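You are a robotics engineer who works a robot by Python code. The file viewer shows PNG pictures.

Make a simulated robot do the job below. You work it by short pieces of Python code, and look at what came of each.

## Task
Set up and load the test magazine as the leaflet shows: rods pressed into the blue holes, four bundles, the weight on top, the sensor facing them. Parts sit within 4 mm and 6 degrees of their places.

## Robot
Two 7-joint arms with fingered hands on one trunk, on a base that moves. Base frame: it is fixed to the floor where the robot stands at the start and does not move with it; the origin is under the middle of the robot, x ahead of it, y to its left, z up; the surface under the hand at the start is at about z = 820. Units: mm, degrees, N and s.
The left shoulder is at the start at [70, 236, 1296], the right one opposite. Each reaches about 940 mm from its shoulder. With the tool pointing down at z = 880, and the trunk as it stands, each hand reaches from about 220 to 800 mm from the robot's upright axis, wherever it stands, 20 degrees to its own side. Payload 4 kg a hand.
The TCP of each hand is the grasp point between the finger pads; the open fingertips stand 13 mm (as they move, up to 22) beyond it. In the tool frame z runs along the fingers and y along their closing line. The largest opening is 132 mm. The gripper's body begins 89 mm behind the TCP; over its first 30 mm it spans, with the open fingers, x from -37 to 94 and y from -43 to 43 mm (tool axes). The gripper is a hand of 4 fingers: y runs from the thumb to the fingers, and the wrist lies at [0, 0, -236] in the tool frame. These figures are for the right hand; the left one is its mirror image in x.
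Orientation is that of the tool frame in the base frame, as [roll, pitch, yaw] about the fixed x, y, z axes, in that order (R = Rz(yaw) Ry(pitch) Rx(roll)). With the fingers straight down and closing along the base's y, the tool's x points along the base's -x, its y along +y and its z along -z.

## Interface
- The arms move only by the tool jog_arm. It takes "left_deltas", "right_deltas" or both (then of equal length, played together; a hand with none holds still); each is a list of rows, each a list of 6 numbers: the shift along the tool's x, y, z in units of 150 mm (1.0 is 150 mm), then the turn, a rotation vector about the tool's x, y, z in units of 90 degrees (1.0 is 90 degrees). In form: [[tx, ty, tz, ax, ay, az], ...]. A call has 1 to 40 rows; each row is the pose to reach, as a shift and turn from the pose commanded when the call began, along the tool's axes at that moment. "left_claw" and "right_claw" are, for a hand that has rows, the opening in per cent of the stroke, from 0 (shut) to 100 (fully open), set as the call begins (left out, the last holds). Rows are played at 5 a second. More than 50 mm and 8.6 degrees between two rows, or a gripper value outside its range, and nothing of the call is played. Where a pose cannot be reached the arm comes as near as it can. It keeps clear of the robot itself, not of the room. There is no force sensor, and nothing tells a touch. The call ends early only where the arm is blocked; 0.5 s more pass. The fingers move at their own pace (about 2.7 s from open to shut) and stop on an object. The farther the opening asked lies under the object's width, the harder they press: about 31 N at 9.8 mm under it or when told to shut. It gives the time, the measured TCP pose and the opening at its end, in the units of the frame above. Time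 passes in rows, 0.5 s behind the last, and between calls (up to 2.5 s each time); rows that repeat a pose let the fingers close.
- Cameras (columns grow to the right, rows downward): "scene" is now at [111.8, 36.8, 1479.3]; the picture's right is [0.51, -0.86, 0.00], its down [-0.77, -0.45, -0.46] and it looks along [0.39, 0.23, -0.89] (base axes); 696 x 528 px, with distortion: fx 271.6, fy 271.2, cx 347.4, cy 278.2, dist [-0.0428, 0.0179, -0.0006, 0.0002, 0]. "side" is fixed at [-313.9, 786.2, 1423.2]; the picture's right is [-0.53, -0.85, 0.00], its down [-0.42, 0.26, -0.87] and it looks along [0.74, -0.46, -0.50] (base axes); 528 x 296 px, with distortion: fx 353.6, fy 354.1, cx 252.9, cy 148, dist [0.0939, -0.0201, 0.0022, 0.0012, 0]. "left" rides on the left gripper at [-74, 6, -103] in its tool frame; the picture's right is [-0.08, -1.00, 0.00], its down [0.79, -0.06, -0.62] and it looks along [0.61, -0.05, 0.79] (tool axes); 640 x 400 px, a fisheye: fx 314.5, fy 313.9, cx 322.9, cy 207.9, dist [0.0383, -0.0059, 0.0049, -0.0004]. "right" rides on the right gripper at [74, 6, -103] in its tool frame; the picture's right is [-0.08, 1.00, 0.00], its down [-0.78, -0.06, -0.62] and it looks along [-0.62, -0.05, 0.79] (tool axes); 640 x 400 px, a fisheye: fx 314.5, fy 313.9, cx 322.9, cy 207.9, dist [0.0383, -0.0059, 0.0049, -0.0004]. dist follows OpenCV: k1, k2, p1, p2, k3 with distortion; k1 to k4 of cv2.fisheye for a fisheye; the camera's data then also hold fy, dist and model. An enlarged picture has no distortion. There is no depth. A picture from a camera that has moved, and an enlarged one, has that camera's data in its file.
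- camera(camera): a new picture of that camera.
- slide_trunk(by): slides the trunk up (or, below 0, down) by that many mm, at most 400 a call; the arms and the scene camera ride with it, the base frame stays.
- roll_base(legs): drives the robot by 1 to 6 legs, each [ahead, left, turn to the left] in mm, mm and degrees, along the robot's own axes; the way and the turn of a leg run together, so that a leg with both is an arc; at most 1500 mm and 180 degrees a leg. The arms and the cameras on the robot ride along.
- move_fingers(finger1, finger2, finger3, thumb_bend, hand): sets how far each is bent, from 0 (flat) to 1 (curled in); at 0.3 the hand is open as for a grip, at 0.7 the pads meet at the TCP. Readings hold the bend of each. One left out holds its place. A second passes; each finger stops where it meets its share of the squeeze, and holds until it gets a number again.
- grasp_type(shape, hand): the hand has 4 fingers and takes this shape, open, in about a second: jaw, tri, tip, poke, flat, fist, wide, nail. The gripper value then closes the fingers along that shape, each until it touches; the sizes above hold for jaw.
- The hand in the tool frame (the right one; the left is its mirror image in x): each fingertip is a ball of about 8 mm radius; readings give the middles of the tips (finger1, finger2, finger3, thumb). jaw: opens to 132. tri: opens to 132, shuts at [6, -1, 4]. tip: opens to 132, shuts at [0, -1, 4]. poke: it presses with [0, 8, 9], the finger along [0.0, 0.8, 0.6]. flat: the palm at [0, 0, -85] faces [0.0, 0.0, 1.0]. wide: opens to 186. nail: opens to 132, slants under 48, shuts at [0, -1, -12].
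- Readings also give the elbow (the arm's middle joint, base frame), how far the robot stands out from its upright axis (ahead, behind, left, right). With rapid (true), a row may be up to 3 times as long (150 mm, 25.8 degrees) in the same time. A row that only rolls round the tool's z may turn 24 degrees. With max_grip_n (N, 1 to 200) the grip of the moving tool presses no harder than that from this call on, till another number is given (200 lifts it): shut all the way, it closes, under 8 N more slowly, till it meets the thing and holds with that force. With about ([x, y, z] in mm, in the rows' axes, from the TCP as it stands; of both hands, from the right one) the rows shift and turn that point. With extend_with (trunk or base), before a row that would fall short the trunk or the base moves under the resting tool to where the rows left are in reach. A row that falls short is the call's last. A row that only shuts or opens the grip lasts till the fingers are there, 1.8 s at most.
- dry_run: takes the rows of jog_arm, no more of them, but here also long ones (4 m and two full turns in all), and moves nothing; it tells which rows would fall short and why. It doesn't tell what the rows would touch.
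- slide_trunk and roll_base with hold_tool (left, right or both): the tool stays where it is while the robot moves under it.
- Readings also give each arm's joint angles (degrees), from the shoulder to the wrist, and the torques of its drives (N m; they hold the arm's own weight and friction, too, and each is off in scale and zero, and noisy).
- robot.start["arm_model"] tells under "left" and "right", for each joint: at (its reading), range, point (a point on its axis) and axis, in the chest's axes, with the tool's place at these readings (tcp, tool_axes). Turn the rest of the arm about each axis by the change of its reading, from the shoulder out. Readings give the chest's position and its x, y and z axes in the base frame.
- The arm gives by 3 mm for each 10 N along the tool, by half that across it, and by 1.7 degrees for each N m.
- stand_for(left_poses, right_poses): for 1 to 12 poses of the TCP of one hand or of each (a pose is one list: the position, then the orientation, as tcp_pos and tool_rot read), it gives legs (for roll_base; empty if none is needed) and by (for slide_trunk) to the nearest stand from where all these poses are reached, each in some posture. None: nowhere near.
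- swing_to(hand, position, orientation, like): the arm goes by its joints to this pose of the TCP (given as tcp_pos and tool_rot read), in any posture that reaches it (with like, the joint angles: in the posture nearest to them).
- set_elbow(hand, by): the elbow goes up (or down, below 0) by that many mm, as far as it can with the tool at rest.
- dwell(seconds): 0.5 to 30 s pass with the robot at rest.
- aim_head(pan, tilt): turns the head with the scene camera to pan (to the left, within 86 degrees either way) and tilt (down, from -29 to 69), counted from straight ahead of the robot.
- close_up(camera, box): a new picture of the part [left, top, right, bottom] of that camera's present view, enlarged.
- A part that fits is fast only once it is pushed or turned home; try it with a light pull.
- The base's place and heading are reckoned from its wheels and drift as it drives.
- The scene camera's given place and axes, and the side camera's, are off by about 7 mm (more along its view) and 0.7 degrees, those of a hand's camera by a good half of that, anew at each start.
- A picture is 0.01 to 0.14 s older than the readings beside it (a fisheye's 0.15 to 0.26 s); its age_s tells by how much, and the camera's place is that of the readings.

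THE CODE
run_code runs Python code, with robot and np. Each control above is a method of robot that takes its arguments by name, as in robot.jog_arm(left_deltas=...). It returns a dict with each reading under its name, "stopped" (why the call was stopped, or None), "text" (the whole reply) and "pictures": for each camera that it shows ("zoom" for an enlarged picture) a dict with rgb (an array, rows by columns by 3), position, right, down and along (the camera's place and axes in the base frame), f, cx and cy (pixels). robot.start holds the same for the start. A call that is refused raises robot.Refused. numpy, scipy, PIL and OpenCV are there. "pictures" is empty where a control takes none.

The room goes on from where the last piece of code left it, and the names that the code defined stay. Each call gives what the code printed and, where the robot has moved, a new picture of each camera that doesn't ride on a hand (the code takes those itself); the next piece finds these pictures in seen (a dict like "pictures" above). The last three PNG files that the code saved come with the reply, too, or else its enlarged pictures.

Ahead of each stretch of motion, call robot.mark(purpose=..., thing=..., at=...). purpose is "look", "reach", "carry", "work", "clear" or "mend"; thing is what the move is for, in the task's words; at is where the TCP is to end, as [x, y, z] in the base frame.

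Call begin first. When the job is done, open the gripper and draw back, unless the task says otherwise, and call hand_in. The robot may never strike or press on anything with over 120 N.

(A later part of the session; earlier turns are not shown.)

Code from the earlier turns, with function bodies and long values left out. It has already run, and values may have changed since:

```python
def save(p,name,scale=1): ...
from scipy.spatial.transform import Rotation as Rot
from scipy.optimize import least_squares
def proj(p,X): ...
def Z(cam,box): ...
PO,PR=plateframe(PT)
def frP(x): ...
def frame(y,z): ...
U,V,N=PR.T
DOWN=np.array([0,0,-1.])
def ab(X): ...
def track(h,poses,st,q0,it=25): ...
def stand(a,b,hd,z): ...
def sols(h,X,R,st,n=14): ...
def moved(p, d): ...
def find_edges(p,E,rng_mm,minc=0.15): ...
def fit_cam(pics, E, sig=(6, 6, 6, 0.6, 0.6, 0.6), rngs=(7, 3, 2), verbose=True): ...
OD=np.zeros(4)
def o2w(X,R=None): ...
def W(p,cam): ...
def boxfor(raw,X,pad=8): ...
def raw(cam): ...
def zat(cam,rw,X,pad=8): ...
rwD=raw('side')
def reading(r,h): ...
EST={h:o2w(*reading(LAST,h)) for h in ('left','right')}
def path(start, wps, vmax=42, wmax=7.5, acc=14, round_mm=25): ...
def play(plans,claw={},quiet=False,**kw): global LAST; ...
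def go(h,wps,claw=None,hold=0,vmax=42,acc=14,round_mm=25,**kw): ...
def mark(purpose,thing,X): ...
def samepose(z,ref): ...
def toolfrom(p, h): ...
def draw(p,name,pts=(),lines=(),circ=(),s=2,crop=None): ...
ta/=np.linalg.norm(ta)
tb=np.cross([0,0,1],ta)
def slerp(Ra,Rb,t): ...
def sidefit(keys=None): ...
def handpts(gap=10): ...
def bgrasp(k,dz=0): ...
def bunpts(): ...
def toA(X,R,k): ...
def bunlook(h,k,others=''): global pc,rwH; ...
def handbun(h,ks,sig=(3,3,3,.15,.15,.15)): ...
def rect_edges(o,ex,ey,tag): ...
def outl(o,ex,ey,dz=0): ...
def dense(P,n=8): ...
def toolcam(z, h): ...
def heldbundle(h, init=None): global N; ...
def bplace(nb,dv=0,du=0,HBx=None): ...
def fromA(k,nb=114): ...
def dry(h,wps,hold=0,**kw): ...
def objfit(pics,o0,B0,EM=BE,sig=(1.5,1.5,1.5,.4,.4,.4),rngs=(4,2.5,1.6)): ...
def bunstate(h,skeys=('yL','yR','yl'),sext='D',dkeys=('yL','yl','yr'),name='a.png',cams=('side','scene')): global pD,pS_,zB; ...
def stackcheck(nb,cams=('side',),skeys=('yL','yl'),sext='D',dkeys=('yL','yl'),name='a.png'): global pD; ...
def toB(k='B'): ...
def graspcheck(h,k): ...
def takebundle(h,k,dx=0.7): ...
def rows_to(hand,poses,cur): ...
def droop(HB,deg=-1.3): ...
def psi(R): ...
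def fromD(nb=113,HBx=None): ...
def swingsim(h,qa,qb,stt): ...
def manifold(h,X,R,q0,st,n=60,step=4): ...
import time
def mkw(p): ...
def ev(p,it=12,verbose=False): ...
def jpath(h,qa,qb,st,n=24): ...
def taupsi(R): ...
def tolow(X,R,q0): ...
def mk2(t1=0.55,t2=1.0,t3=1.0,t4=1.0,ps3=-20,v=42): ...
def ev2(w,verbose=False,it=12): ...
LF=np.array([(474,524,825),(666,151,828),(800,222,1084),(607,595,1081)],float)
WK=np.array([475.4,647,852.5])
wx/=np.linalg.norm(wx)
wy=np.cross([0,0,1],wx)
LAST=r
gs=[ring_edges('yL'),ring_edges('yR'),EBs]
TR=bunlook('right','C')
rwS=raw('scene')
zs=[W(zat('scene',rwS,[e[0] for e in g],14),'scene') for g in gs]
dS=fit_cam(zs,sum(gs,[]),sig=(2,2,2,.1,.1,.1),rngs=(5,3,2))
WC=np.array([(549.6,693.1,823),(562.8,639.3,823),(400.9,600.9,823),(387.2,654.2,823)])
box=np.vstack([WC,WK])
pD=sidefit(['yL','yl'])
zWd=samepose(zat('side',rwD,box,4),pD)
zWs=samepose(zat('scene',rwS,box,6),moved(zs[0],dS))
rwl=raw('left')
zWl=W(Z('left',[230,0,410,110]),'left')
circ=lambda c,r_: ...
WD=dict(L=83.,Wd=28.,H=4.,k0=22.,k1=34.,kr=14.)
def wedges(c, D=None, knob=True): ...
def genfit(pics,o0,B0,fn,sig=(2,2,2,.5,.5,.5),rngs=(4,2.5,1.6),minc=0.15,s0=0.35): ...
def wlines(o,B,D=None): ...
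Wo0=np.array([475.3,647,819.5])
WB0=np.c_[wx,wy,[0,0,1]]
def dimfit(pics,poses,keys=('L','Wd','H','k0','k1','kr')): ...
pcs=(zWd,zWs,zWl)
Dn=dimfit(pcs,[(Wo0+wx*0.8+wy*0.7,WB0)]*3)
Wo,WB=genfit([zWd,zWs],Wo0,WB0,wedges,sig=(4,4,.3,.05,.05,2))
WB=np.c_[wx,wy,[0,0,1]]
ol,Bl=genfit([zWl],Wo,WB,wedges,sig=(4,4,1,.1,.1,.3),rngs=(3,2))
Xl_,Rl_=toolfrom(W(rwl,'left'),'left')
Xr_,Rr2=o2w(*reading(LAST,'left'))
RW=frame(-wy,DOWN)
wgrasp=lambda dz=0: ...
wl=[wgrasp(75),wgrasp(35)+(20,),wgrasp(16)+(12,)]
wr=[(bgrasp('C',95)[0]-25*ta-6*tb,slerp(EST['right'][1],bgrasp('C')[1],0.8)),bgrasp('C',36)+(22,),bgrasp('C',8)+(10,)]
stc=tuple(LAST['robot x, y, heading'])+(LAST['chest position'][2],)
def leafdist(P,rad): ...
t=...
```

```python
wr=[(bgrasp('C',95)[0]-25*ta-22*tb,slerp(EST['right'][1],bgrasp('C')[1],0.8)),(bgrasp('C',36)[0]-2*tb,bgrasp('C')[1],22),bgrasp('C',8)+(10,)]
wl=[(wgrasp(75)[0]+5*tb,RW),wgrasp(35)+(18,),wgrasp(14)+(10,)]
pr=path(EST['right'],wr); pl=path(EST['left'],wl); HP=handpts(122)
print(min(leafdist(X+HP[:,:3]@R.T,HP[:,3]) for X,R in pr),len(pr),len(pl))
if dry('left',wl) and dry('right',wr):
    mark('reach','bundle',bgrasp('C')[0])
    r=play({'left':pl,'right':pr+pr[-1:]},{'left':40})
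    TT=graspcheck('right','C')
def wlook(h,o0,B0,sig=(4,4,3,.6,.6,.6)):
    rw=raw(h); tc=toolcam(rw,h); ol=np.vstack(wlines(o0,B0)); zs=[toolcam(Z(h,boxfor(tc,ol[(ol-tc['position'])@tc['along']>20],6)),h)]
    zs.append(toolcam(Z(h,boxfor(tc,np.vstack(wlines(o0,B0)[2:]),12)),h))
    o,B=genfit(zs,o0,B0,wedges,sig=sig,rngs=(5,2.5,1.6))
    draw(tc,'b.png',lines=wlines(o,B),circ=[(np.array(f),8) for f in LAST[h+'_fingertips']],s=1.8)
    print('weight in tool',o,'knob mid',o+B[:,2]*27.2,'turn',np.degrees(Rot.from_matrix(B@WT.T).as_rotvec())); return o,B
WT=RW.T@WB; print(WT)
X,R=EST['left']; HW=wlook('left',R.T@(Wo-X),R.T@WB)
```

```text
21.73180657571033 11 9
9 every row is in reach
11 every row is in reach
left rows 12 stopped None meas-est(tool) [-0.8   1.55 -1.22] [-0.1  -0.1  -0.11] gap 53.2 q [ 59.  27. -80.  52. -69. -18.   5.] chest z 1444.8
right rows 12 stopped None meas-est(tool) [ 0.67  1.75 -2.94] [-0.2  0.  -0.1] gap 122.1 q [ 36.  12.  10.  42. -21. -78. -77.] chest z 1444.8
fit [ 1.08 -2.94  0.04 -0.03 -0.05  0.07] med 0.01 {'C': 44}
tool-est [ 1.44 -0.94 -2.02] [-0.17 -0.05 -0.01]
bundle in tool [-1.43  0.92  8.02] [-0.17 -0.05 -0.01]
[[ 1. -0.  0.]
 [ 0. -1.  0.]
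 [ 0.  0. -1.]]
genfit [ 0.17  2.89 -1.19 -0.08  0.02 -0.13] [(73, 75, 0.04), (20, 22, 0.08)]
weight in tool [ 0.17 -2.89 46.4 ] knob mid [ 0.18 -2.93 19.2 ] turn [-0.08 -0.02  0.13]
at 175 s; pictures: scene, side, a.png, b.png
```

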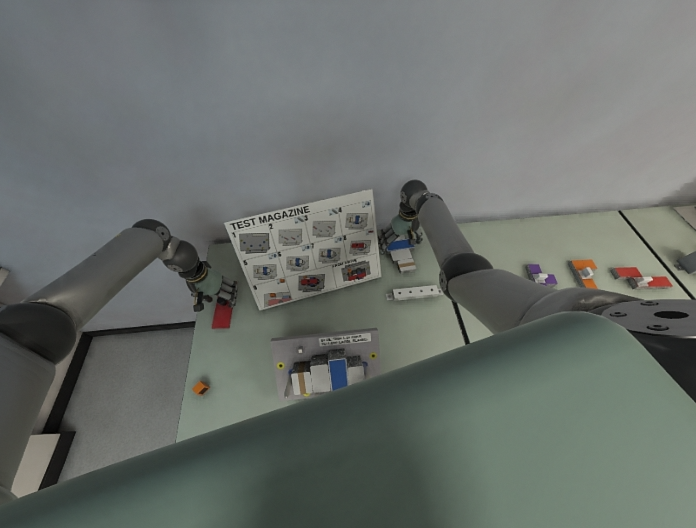

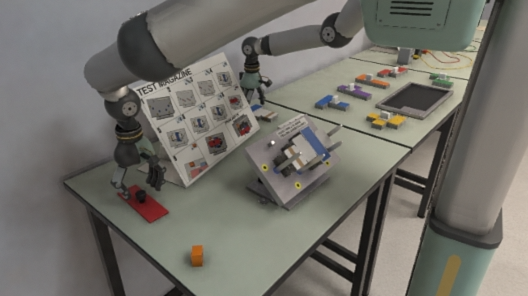

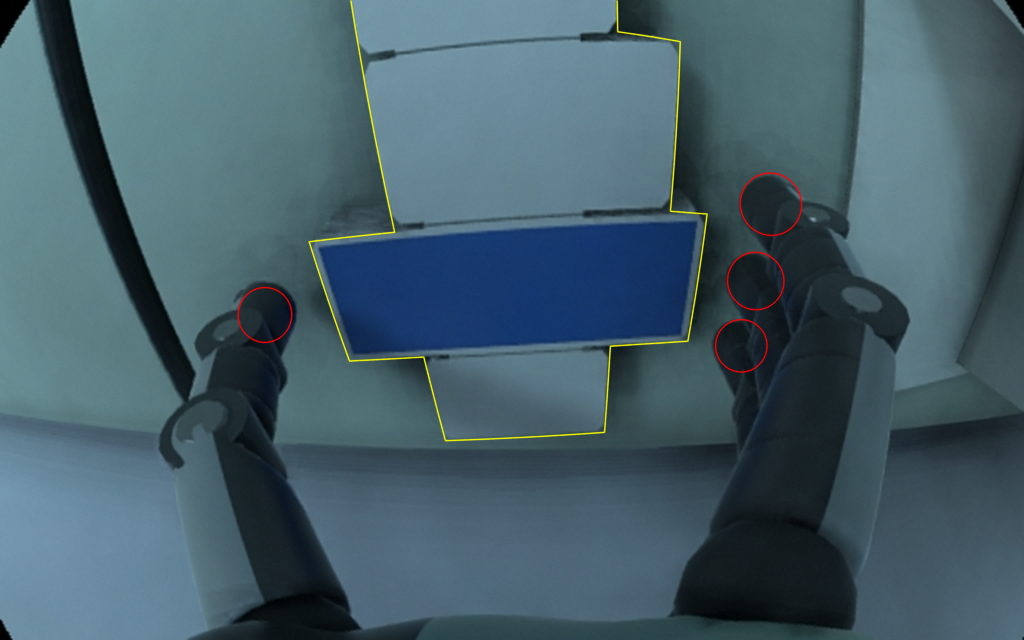

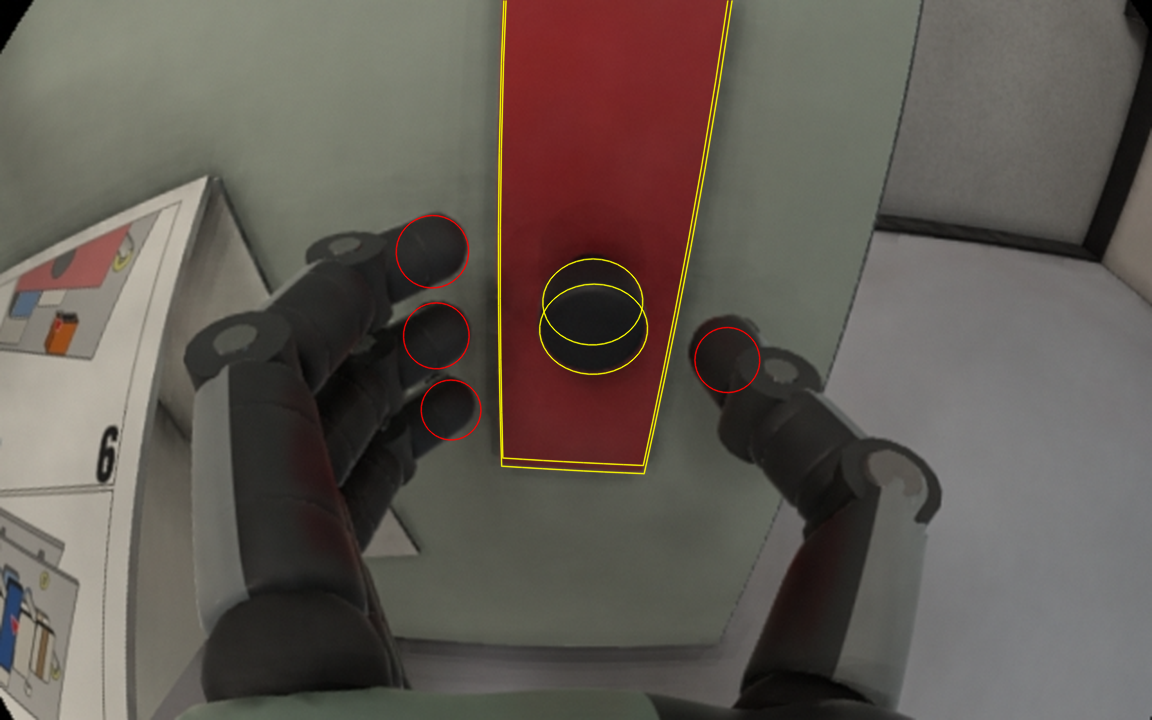

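```python
EST['right']=TT; G=bgrasp('C'); GR=(G[0]+G[1]@[0.7,0.6,0],G[1])
X,R=EST['left']; km=HW[0]+HW[1][:,2]*27.2
# re-anchor the left estimate on the weight as its camera sees it
Rn=WB@HW[1].T; Rn=slerp(R,Rn,0.5); EST['left']=(Wo+[0,0,27.2]-Rn@km,Rn)
GL=(Wo+[0,0,27.2]-RW@[0,-0.8,4.3],RW)
mark('reach','weight',GL[0])
r=play({'left':path(EST['left'],[GL+(6,)]),'right':path(EST['right'],[GR+(5,)])})
r=play({'left':[EST['left']]*6,'right':[EST['right']]*6},{'left':8,'right':68})
print(r['left_fingertips'],r['right_fingertips'])
HB=heldbundle('right'); rw=toolcam(raw('right'),'right')
draw(rw,'a.png',lines=[dense(outl(HB[0],HB[1][:,0],HB[1][:,1]))],circ=[(np.array(f),8) for f in r['right_fingertips']],s=1.6)
HW=wlook('left',np.array([0,-0.8,31.5]),WT)
```

```text
left rows 3 stopped None meas-est(tool) [-0.86 -1.12  0.26] [-0.2  -0.1  -0.11] gap 53.2 q [ 59.  25. -81.  49. -67. -17.   3.] chest z 1444.8
right rows 3 stopped None meas-est(tool) [-0.14  2.81 -0.13] [-0.2  0.  -0.1] gap 122.1 q [ 37.  13.   8.  38. -20. -75. -78.] chest z 1444.8
left rows 6 stopped None meas-est(tool) [ 0.34 -0.11 -0.04] [-0.2  -0.1  -0.01] gap 16.0 q [ 59.  25. -81.  49. -67. -17.   3.] chest z 1444.8
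right rows 6 stopped None meas-est(tool) [-1.4   2.76  0.17] [-0.2 -0.2  0.1] gap 92.4 q [ 37.  13.   8.  38. -20. -75. -78.] chest z 1444.8
[[-23.3, 10.5, 3.3], [0.3, 21.8, 6.5], [22.4, 12.1, 4.5], [0.6, -17.5, 4.4]] [[22.9, 54.4, 5.0], [0.7, 55.3, 5.2], [-22.3, 48.5, 6.2], [-0.3, -60.6, 3.5]]
fit [-0.91  2.45  1.34 -0.43 -0.08  1.01] med 0.01 {'T': 44}
held [ 0.89 -1.93 -2.81] turn [ 0.43  0.08 -1.01]
genfit [ 0.06 -4.19 -0.87  0.05  0.03  0.15] [(54, 54, 0.03), (18, 19, 0.06)]
weight in tool [ 0.06  3.39 32.37] knob mid [0.07 3.41 5.17] turn [ 0.05 -0.03 -0.15]
at 178 s; pictures: scene, side, a.png, b.png
```

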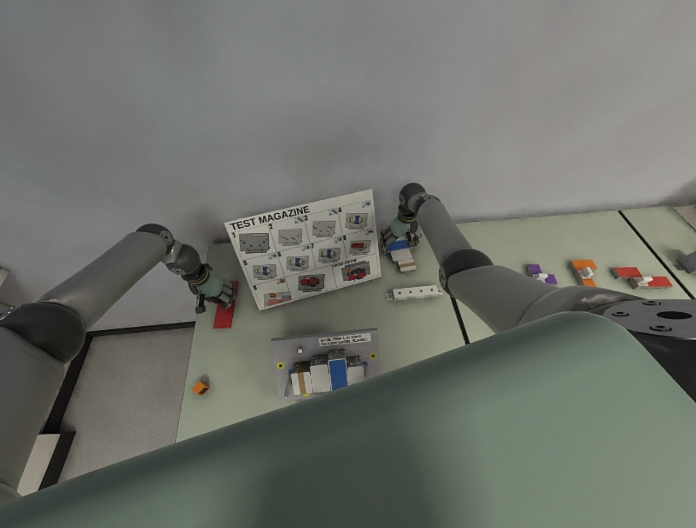

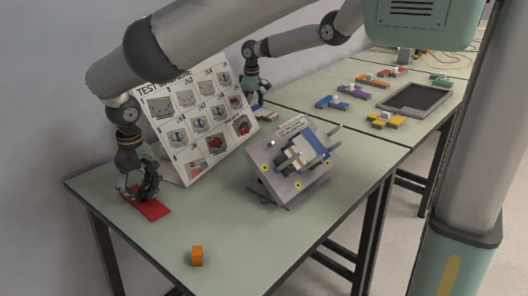

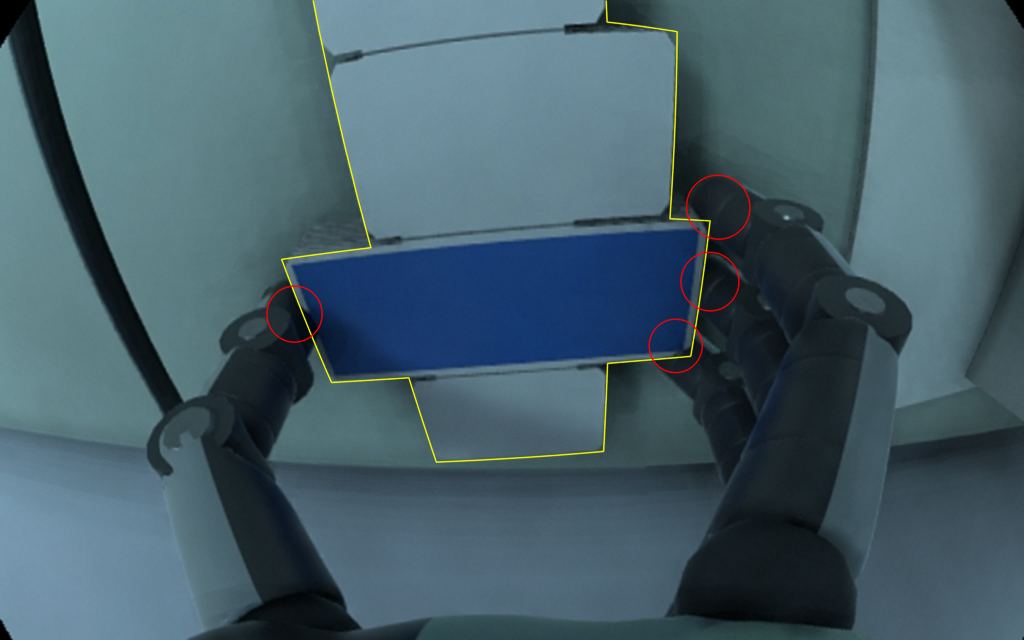

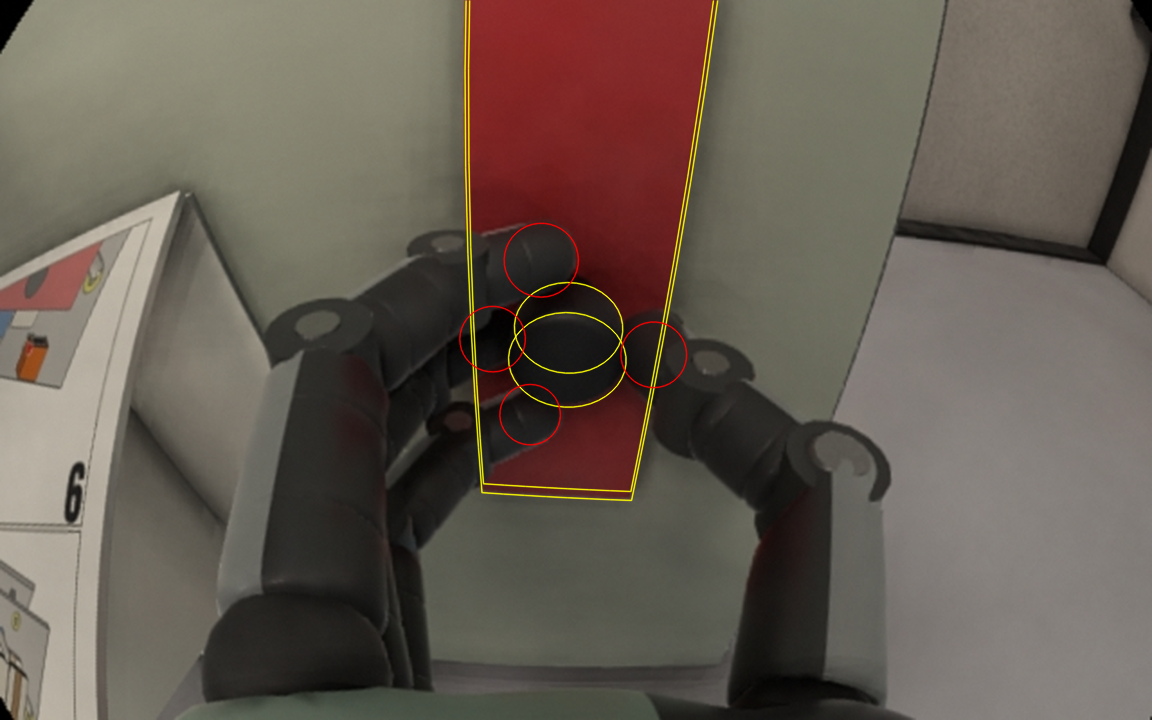

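```python
SC=np.array([214,603,852.]); sn=np.array([-0.46,-0.89,0]); sn/=np.linalg.norm(sn)
def sframe(n_,up,lam): # left tool frame on the sensor: x along the window's normal, leaning back by lam
    z=-up; x=n_; y=np.cross(z,x); return np.c_[x,y,z]@Rot.from_euler('y',lam,degrees=True).as_matrix()
Rs=sframe(-V,N,15); print(PR.T@Rs)
PEG=frP([-73.6,97.5,0])
def wplace(nb,dv=0,du=0,HWx=None):
    o1,B1=HW if HWx is None else HWx; R=PR@np.diag([-1.,-1,1])@B1.T; return frP([-12+du,WV+dv,nb])-R@o1,R
WV=6+WD['Wd']; print(PR.T@wplace(72)[1])
tests=[('right','Chov',bplace(113,3)),('right','Cset',bplace(54)),('left','Whov',wplace(112,3)),('left','Wset',wplace(72)),('left','Spick',(SC-[0,0,4],sframe(sn,np.array([0,0,1.]),15))),('left','Sup',(SC+[0,0,90],sframe(sn,np.array([0,0,1.]),5))),('left','Shov',(PEG+N*100+V*15,Rs)),('left','Sset',(PEG+N*28,Rs))]
t0=time.time()
for a_,b_,hd in [(-125,130,12),(-170,130,12),(-150,170,12)]:
    st=stand(a_,b_,hd,1445); print(a_,b_,hd)
    for h,nm,(X,R) in tests:
        print('  ',nm,[(np.round(o[0]).astype(int).tolist(),round(o[1]),round(o[2])) for o in sols(h,X,R,st,10)][:3])
print(time.time()-t0)
```

```text
[[ 0.   -1.   -0.  ]
 [-0.97 -0.   -0.26]
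 [ 0.26  0.   -0.97]]
[[-1.  0. -0.]
 [ 0.  1.  0.]
 [ 0.  0. -1.]]
-125 130 12
   Chov [([57, 31, -115, 127, 34, -101, 87], 14, 106), ([18, 29, -59, 127, -45, -102, 118], 13, 106)]
   Cset [([36, 35, -82, 118, -22, -91, 115], 24, 159), ([50, 32, -111, 117, 42, -92, 75], 23, 148), ([-11, -4, -42, 114, 77, -48, -32], 7, 28)]
   Whov [([26, 15, -67, 119, -54, -94, 112], 21, 90), ([94, -17, -127, 117, -77, -47, -142], 6, 67)]
   Wset [([42, 17, -102, 112, 47, -86, 45], 29, 109), ([87, -11, -127, 110, -72, -52, -156], 12, 99), ([-2, -4, -61, 109, 78, -57, -35], 6, 23)]
   Spick [([34, 4, 16, 43, -28, -92, 137], 23, 80), ([37, -1, 10, 41, 35, -91, 83], 22, 70), ([69, 13, -131, 29, -54, 40, -117], 16, 138)]
   Sup [([82, 33, -115, 68, -62, 9, -108], 22, 185), ([24, 0, 10, 77, -8, -105, 123], 10, 53), ([25, 4, -3, 76, 30, -106, 96], 9, 65)]
   Shov [([95, 9, -117, 107, -61, -27, -97], 23, 141), ([17, 6, -48, 110, 19, -98, 108], 17, 58), ([25, 9, -60, 108, 51, -100, 89], 15, 69)]
   Sset [([16, 3, -38, 97, -15, -86, 132], 26, 48), ([77, 12, -105, 92, -61, -36, -117], 23, 142)]
-170 130 12
   Chov [([23, 31, -60, 123, -35, -96, 110], 19, 143)]
   Cset [([34, 33, -71, 112, -42, -86, 125], 29, 153), ([38, 33, -93, 112, 45, -86, 58], 29, 155), ([-3, -2, -41, 109, 75, -54, -27], 9, 38)]
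   Whov [([33, 18, -75, 115, -19, -88, 86], 27, 105), ([38, 19, -88, 115, 22, -88, 57], 27, 110), ([94, -11, -126, 111, -69, -46, -157], 12, 100)]
   Wset [([32, 15, -86, 107, 39, -81, 37], 34, 93), ([37, 18, -80, 108, -18, -82, 89], 33, 108), ([17, 4, -73, 103, 72, -72, -10], 12, 48)]
   Spick [([50, 4, 11, 16, 0, -80, 115], 14, 107)]
   Sup [([82, 23, -119, 53, -61, 18, -112], 23, 168), ([31, 1, 4, 65, 7, -101, 113], 14, 65), ([34, 2, -3, 61, 35, -101, 91], 14, 70)]
   Shov [([94, 8, -115, 98, -59, -24, -105], 25, 140), ([22, 1, -47, 101, 34, -95, 93], 20, 45), ([30, 1, -58, 95, 71, -99, 66], 13, 51)]
   Sset [([86, 5, -118, 84, -51, -24, -115], 28, 133), ([22, 0, -36, 88, -19, -83, 133], 23, 41), ([19, -3, -38, 88, 15, -83, 103], 20, 28)]
-150 170 12
   Chov [([19, 38, -58, 129, -38, -95, 114], 15, 120), ([56, 40, -113, 129, 37, -95, 81], 15, 117), ([41, 44, -91, 130, 7, -94, 94], 14, 120)]
   Cset [([42, 41, -99, 119, 36, -86, 71], 25, 157), ([35, 40, -76, 119, -36, -86, 125], 25, 174), ([-11, 0, -37, 116, 70, -53, -29], 14, 44)]
   Whov [([31, 10, -71, 112, -47, -93, 109], 22, 76), ([92, -18, -123, 108, -76, -45, -150], 5, 86)]
   Wset [([39, 11, -81, 105, -37, -86, 109], 29, 90), ([39, 13, -90, 107, 12, -86, 69], 29, 94), ([87, -15, -125, 101, -69, -48, -161], 8, 91)]
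   Spick [([38, 2, 12, 37, -27, -89, 141], 25, 80), ([42, -4, 10, 33, 36, -86, 85], 19, 69), ([69, 6, -141, 24, -47, 47, -107], 6, 123)]
   Sup [([85, 25, -122, 65, -58, 15, -102], 25, 171), ([27, -3, 10, 73, -21, -104, 137], 11, 47), ([29, 2, -10, 69, 42, -105, 91], 10, 61)]
   Shov [([20, 0, -47, 103, 7, -96, 119], 19, 39), ([18, -3, -37, 102, -24, -97, 139], 18, 27), ([32, 1, -65, 97, 66, -100, 79], 15, 52)]
   Sset [([83, 2, -114, 84, -56, -28, -112], 25, 124), ([22, -1, -42, 89, -18, -84, 139], 22, 38), ([20, -3, -46, 89, 20, -84, 105], 20, 27)]
10.000661134719849
at 178 s; pictures: none, as the robot has not moved
```

```python
XR,RR_=EST['right']; XL,RL_=EST['left']
wr=[(XR+[0,0,22],RR_,14),(XR+[0,0,75]-8*ta-14*tb,Rot.from_rotvec(U*np.radians(2)).as_matrix()@RR_),(XR+[0,0,140]-30*ta-22*tb,Rot.from_rotvec(U*np.radians(9)).as_matrix()@RR_)]
wl=[(XL+[0,0,20],RL_,10),(XL+[0,0,105]+6*tb-10*ta,RL_,26)]
pr=path(EST['right'],wr); pl=path(EST['left'],wl); HP=handpts(93)
print(min(leafdist(X+HP[:,:3]@R.T,HP[:,3]) for X,R in pr),len(pr),len(pl))
if dry('left',wl) and dry('right',wr):
    mark('carry','bundle',bplace(54)[0])
    r=play({'left':pl,'right':pr})
    HB=heldbundle('right',HB); HW=wlook('left',*HW); print(r['left_fingertips'],r['right_fingertips'])
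    rw=toolcam(raw('right'),'right'); draw(rw,'a.png',lines=[dense(outl(HB[0],HB[1][:,0],HB[1][:,1]))],s=1.6)
```

```text
38.67393546232534 7 7
7 every row is in reach
7 every row is in reach
left rows 7 stopped None meas-est(tool) [-0.95 -2.89 -1.14] [-0.1  -0.1  -0.11] gap 10.6 q [ 68.  35. -84.  70. -78. -14.  17.] chest z 1445.0
right rows 7 stopped None meas-est(tool) [ 2.56  1.43 -2.29] [ 0.1   0.07 -0.05] gap 92.7 q [ 23.   4.  27.  84. -34. -99. -76.] chest z 1445.0
fit [-2.85  0.08 -1.95 -0.16  1.47  0.28] med 0.01 {'T': 44}
held [ 1.01 -1.96 -2.72] turn [ 0.6  -1.39 -1.28]
genfit [-3.9  -0.52 -1.28  0.01 -0.02 -0.  ] [(2, 2, 0.04), (1, 1, 0.07)]
weight in tool [-3.85  3.92 33.65] knob mid [-3.84  3.95  6.45] turn [ 0.06 -0.   -0.15]
[[-23.2, 12.9, 5.3], [0.3, 12.2, 5.5], [22.9, 13.0, 5.3], [0.2, -14.8, 3.5]] [[22.9, 54.4, 5.0], [0.7, 55.3, 5.2], [-22.3, 48.5, 6.2], [-0.3, -60.6, 3.5]]
at 180 s; pictures: scene, side, b.png, a.png
```

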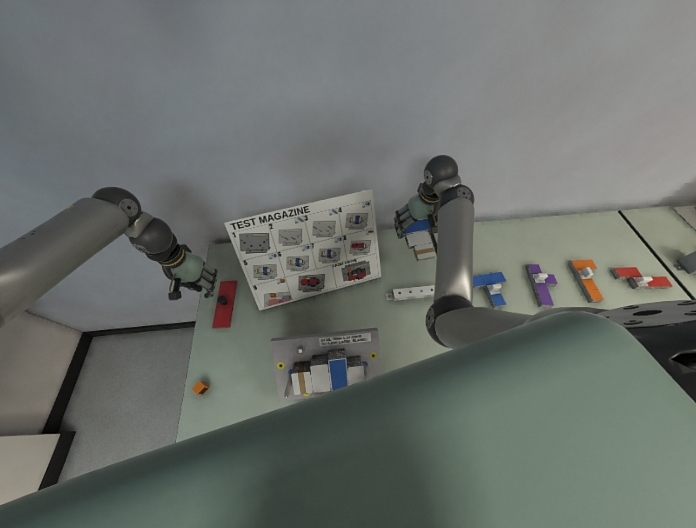

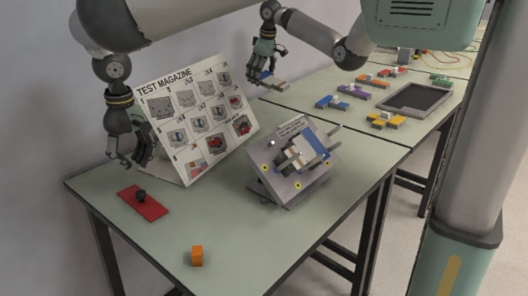

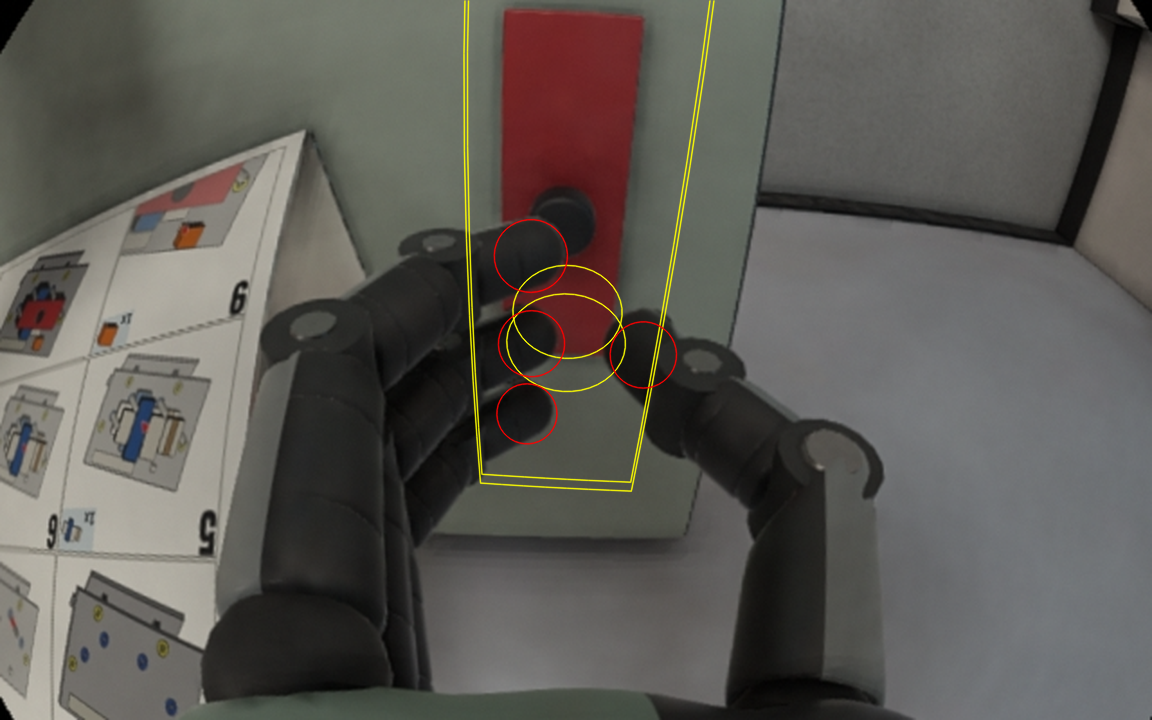

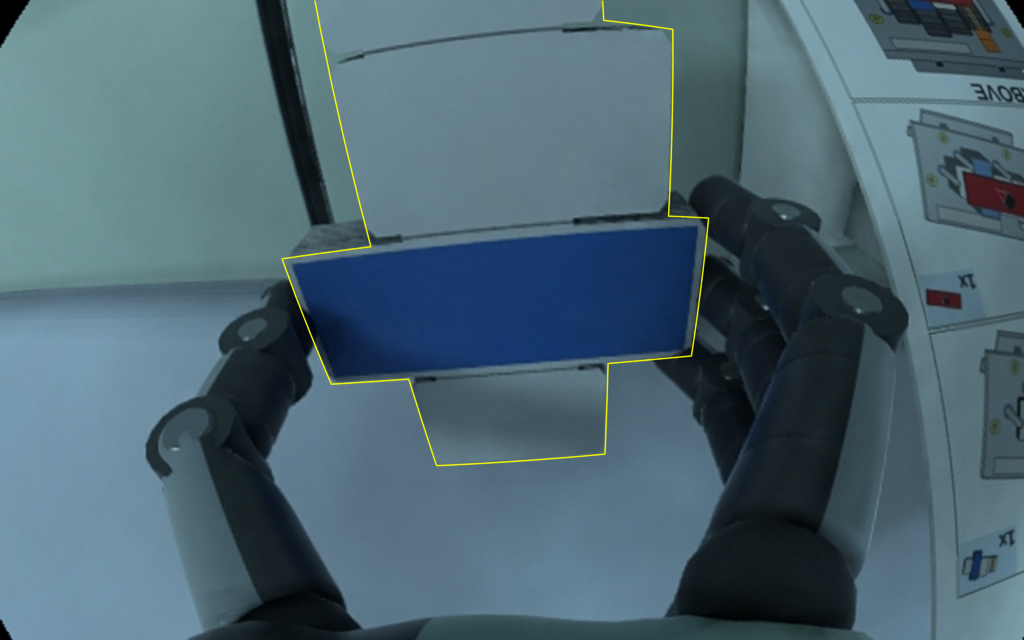

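```python
box=np.vstack(wlines(Wo,WB)); zWd=samepose(zat('side',rwD,box,5),pD)
o1,B1=genfit([zWd],Wo,WB,wedges,sig=(6,6,.3,.05,.05,5),rngs=(7,3,2)); draw(zWd,'a.png',lines=wlines(o1,B1),s=1.5)
X,R=o2w(*reading(LAST,'left')); HWt=wlook('left',R.T@(o1-X),R.T@B1)
print(X+R@HWt[0],o1,Wo)
print(LAST['left_bend'],LAST['left_joint torques'])
zf=Z('left',[200,100,440,300]); save(zf,'c.png',1.4)
```

```text
genfit [ 2.41 -0.34  0.1   0.01 -0.07  0.74] [(71, 77, 0.08)]
genfit [-1.62  0.53 -1.05 -0.27  0.14  0.07] [(65, 66, 0.09), (30, 30, 0.08)]
weight in tool [ 12.28   7.13 138.58] knob mid [ 12.27   7.05 111.38] turn [-0.17  0.04 -0.71]
[476.81 648.16 819.31] [478.51 648.04 820.37] [476.09 647.82 820.26]
[0.67, 0.67, 0.67, 0.67] [20.92, 1.45, 7.51, 0.79, -0.11, 0.2, 0.0]
at 180 s; pictures: a.png, b.png, c.png
```

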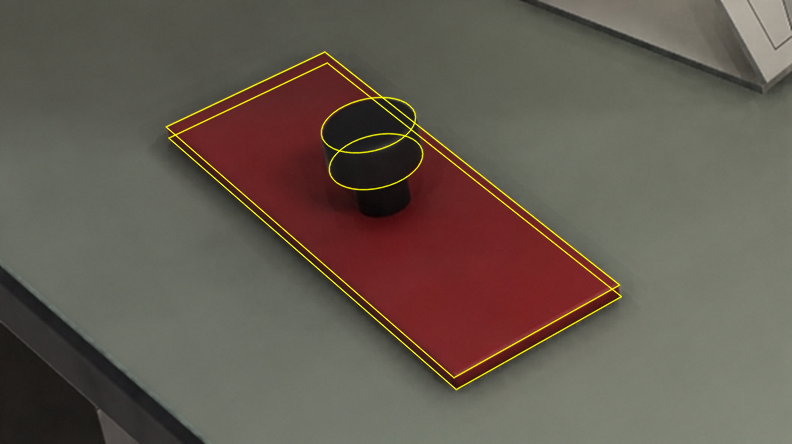

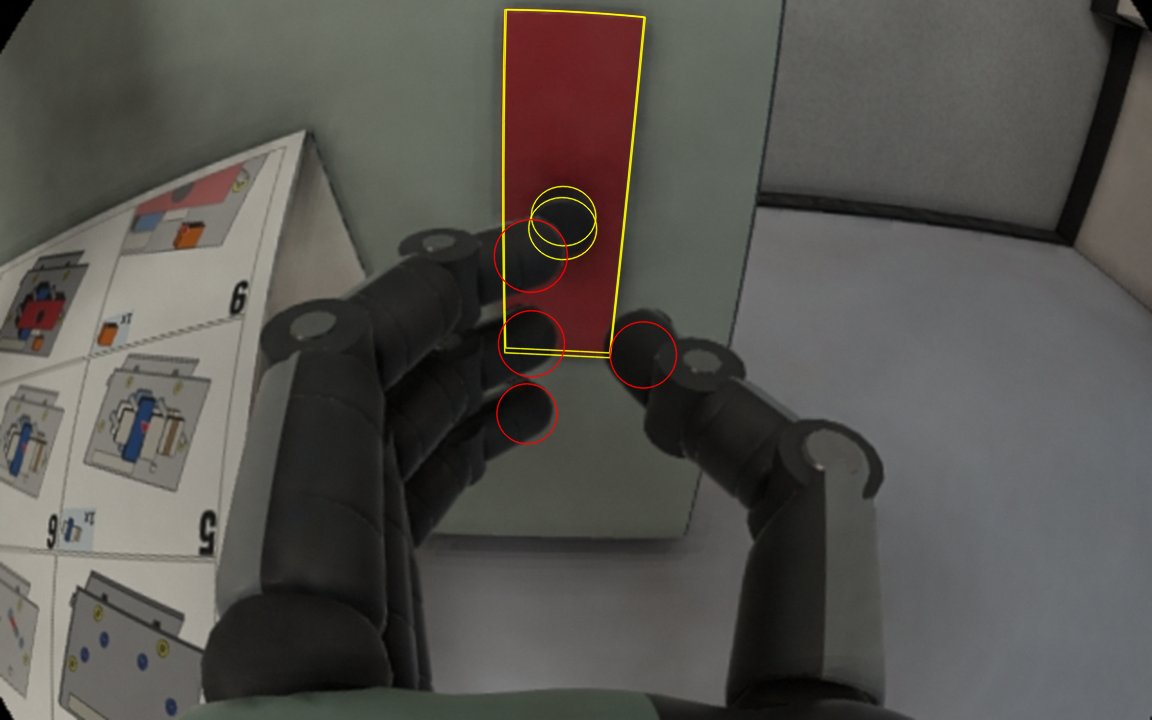

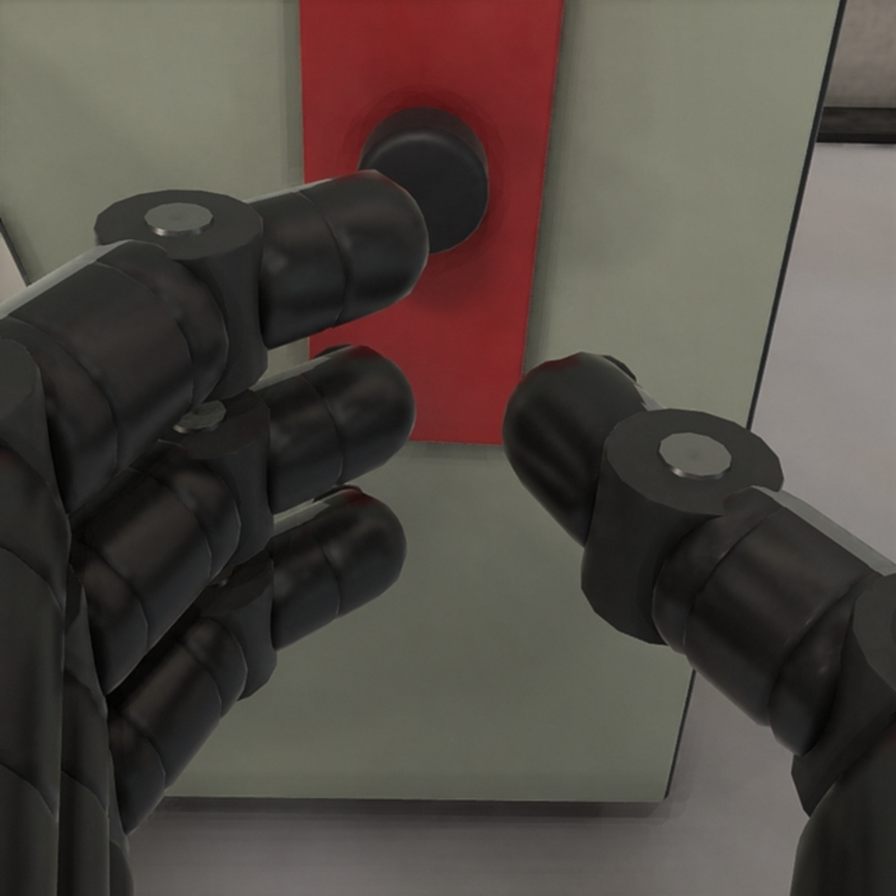

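```python
Wo=np.array([o1[0],o1[1],819.8]); WB=Rot.from_euler('z',np.degrees(np.arctan2(B1[1,0],B1[0,0])),degrees=True).as_matrix(); RW=frame(-WB[:,1],DOWN)
Rn=slerp(EST['left'][1],WB@HWt[1].T,0.4); EST['left']=(Wo-Rn@HWt[0],Rn)
wg=lambda hgt:(Wo+[0,0,hgt]-RW@[0,-0.3,0],RW)
wl=[wg(75),wg(45)+(16,),wg(26)+(9,)]
if dry('left',wl):
    mark('mend','weight',wg(19)[0])
    r=go('left',wl,claw=40,hold=2)
    X,R=EST['left']; HW=wlook('left',R.T@(Wo-X),R.T@WB); print(r['left_fingertips'])
```

```text
8 every row is in reach
left rows 10 stopped None meas-est(tool) [-0.19 -0.96  2.09] [-0.4   0.2   0.24] gap 52.2 q [ 61.  24. -90.  48. -63. -11.   6.] chest z 1447.5
genfit [-0.03 -0.29  1.75  0.03  0.17  0.18] [(72, 72, 0.04), (21, 21, 0.09)]
weight in tool [-0.03 -0.01 24.25] knob mid [ 0.05 -0.   -2.95] turn [ 0.03 -0.17 -0.18]
[[-22.7, 34.3, 5.0], [0.2, 33.9, 4.3], [23.4, 34.6, 5.2], [-0.4, -35.7, 3.3]]
at 183 s; pictures: scene, side, b.png
```

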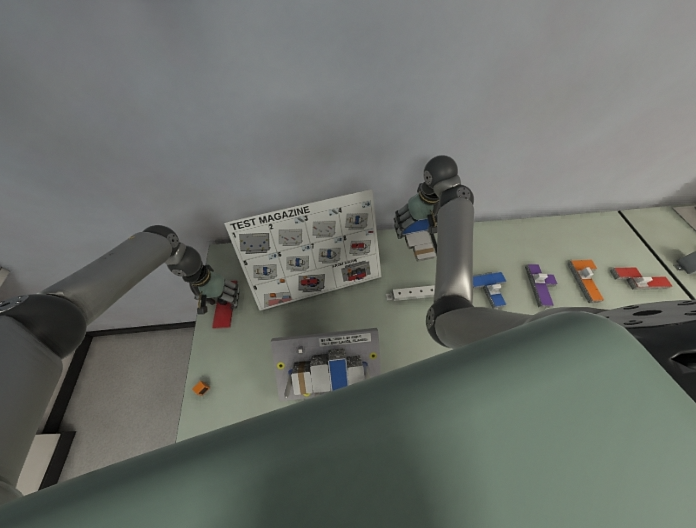

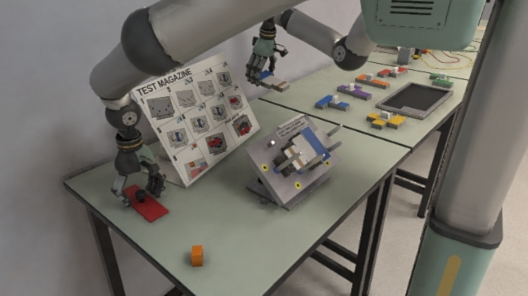

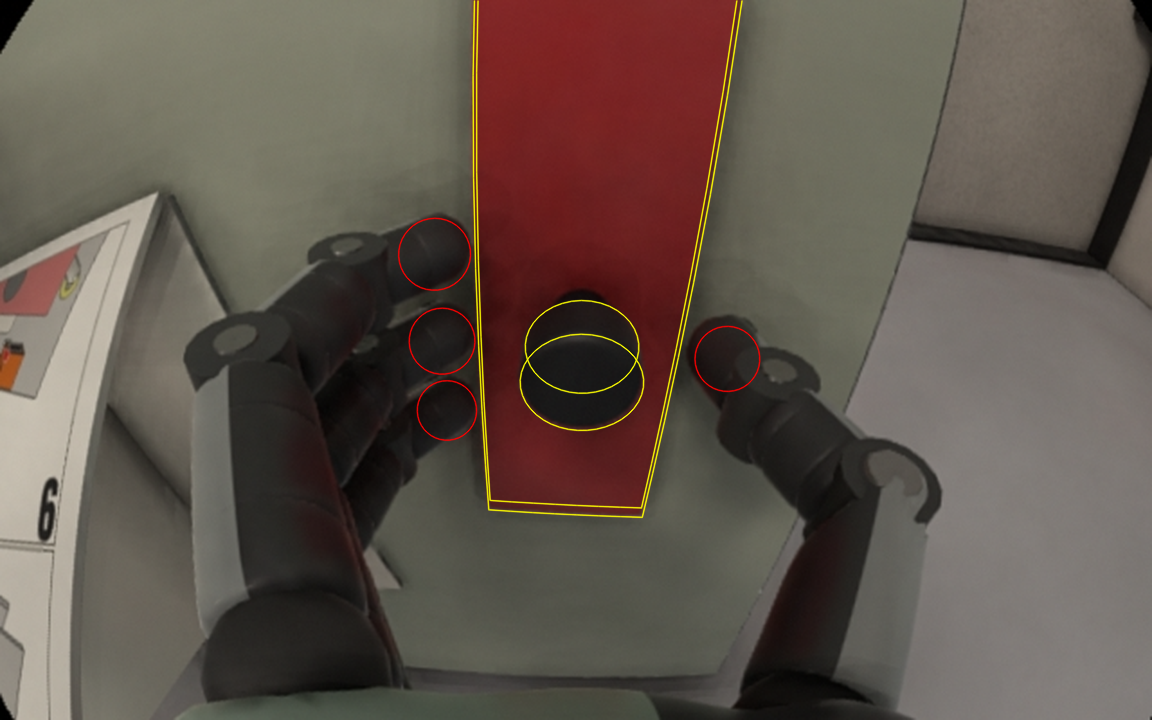

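```python
X,R=EST['left']; EST['left']=(Wo-R@HW[0],R)
G=(EST['left'][0]+R@[0,0,4.9],R)
r=play({'left':path(EST['left'],[G+(4,)])+[G]*7},{'left':0})
print(r['left_fingertips'],r['left_bend'])
HW=wlook('left',np.array([0,0.5,19.3]),HW[1],sig=(4,4,3,2,2,2))
zz=samepose(zat('side',rwD,np.vstack(wlines(Wo,WB)[2:]),14),pD); save(zz,'a.png',1.5)
zf=Z('left',[220,110,420,290]); save(zf,'c.png',1.4)
```

```text
left rows 9 stopped None meas-est(tool) [ 0.81 -0.6  -1.66] [-0.5   0.2   0.24] gap 33.3 q [ 61.  24. -90.  46. -62. -10.   6.] chest z 1447.5
[[-22.8, 27.8, 4.6], [0.4, 27.1, 6.7], [22.7, 26.6, 5.5], [0.4, -25.7, 3.4]] [0.59, 0.58, 0.59, 0.61]
genfit [-0.53  1.86 -0.73  0.14  0.02 -0.08] [(62, 64, 0.05), (21, 22, 0.07)]
weight in tool [-0.53 -1.36 20.02] knob mid [-0.44 -1.28 -7.18] turn [ 0.17 -0.19 -0.1 ]
at 184 s; pictures: scene, side, b.png, a.png, c.png
```

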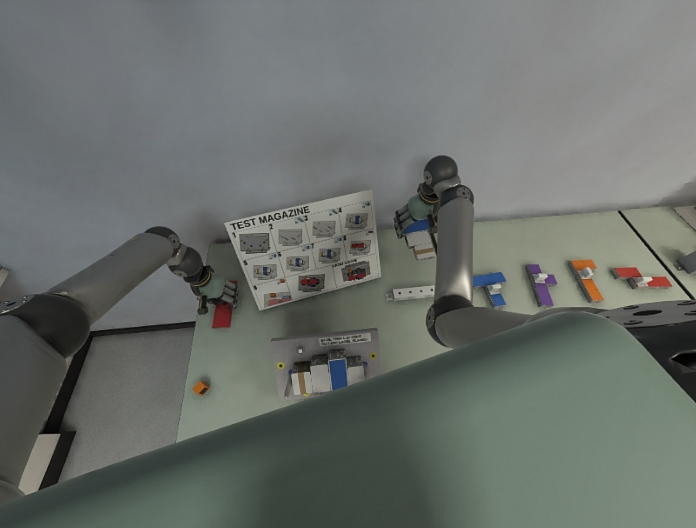

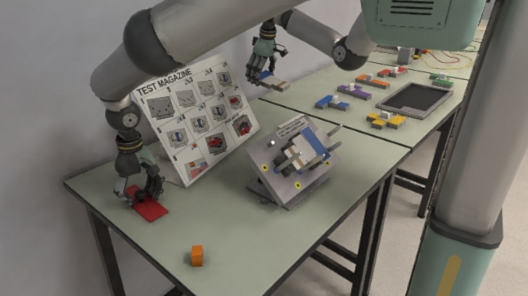

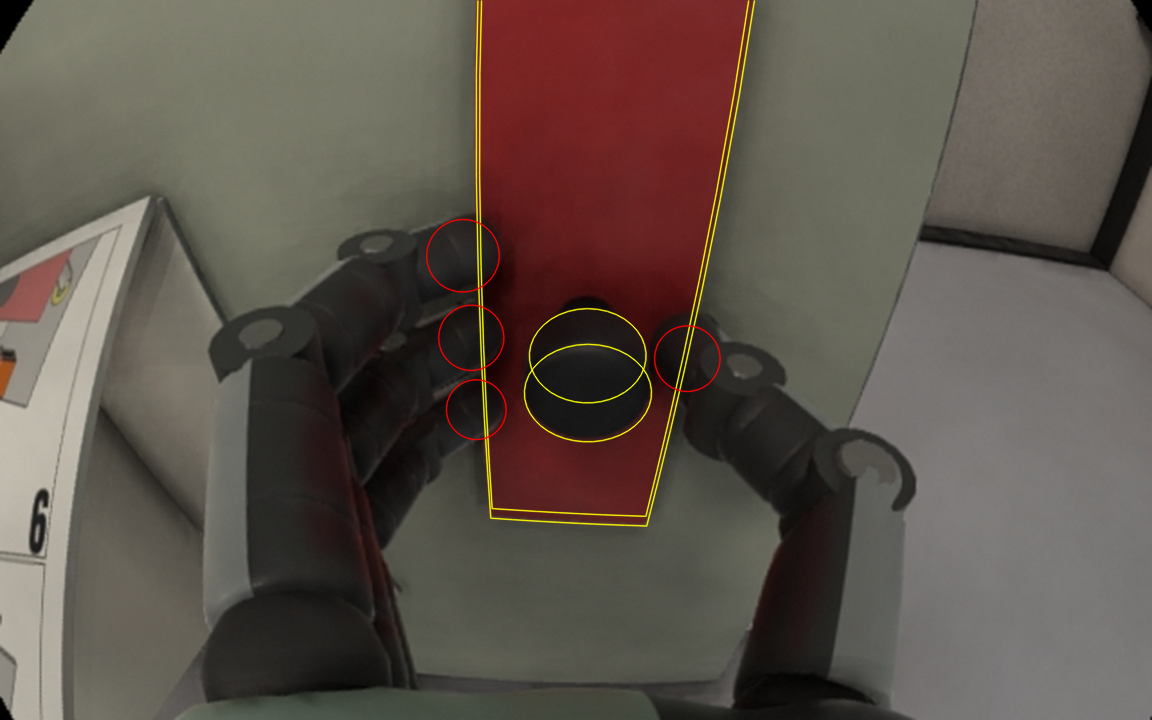

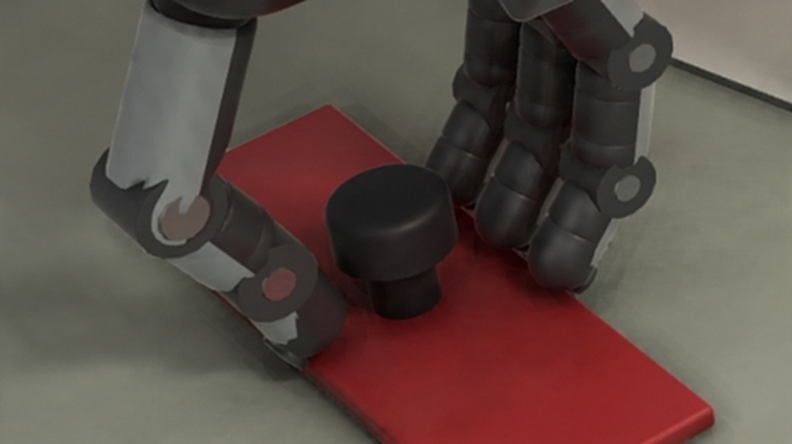

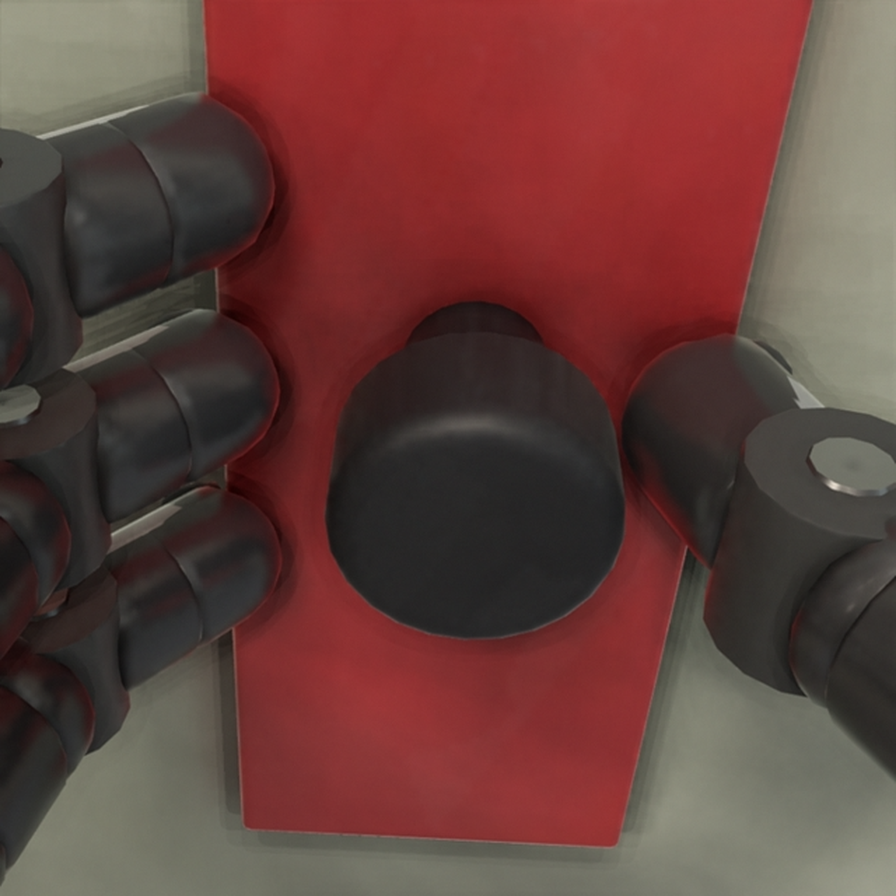

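```python
X,R=EST['left']; up=(X+R@[-0.4,-1.0,-3.8],R)
r=play({'left':[(X,R)]*2+[up]*2},{'left':31})
r=play({'left':[up]*3},{'left':21})
print(r['left_fingertips'],r['left_bend'])
HW=wlook('left',np.array([0,0,23.]),HW[1],sig=(4,4,3,1,1,1))
zz=samepose(zat('side',rwD,np.vstack(wlines(Wo,WB)[2:]),14),pD); save(zz,'a.png',1.5)
```

```text
left rows 4 stopped None meas-est(tool) [-0.63 -0.9  -1.56] [-0.    0.2   0.24] gap 41.0 q [ 61.  24. -90.  47. -63. -11.   6.] chest z 1447.4
left rows 3 stopped None meas-est(tool) [-0.76 -0.82 -1.36] [-0.1   0.2   0.24] gap 26.6 q [ 61.  24. -90.  47. -63. -11.   6.] chest z 1447.5
[[-23.2, 21.3, 6.5], [0.4, 22.0, 5.2], [23.0, 22.0, 4.5], [0.1, -24.6, 3.7]] [0.61, 0.62, 0.62, 0.62]
genfit [-0.02  0.08 -0.62 -0.47 -0.06  0.  ] [(60, 61, 0.04), (21, 23, 0.08)]
weight in tool [-0.02 -0.08 23.62] knob mid [ 0.04 -0.22 -3.58] turn [-0.3  -0.13 -0.1 ]
at 187 s; pictures: scene, side, b.png, a.png
```

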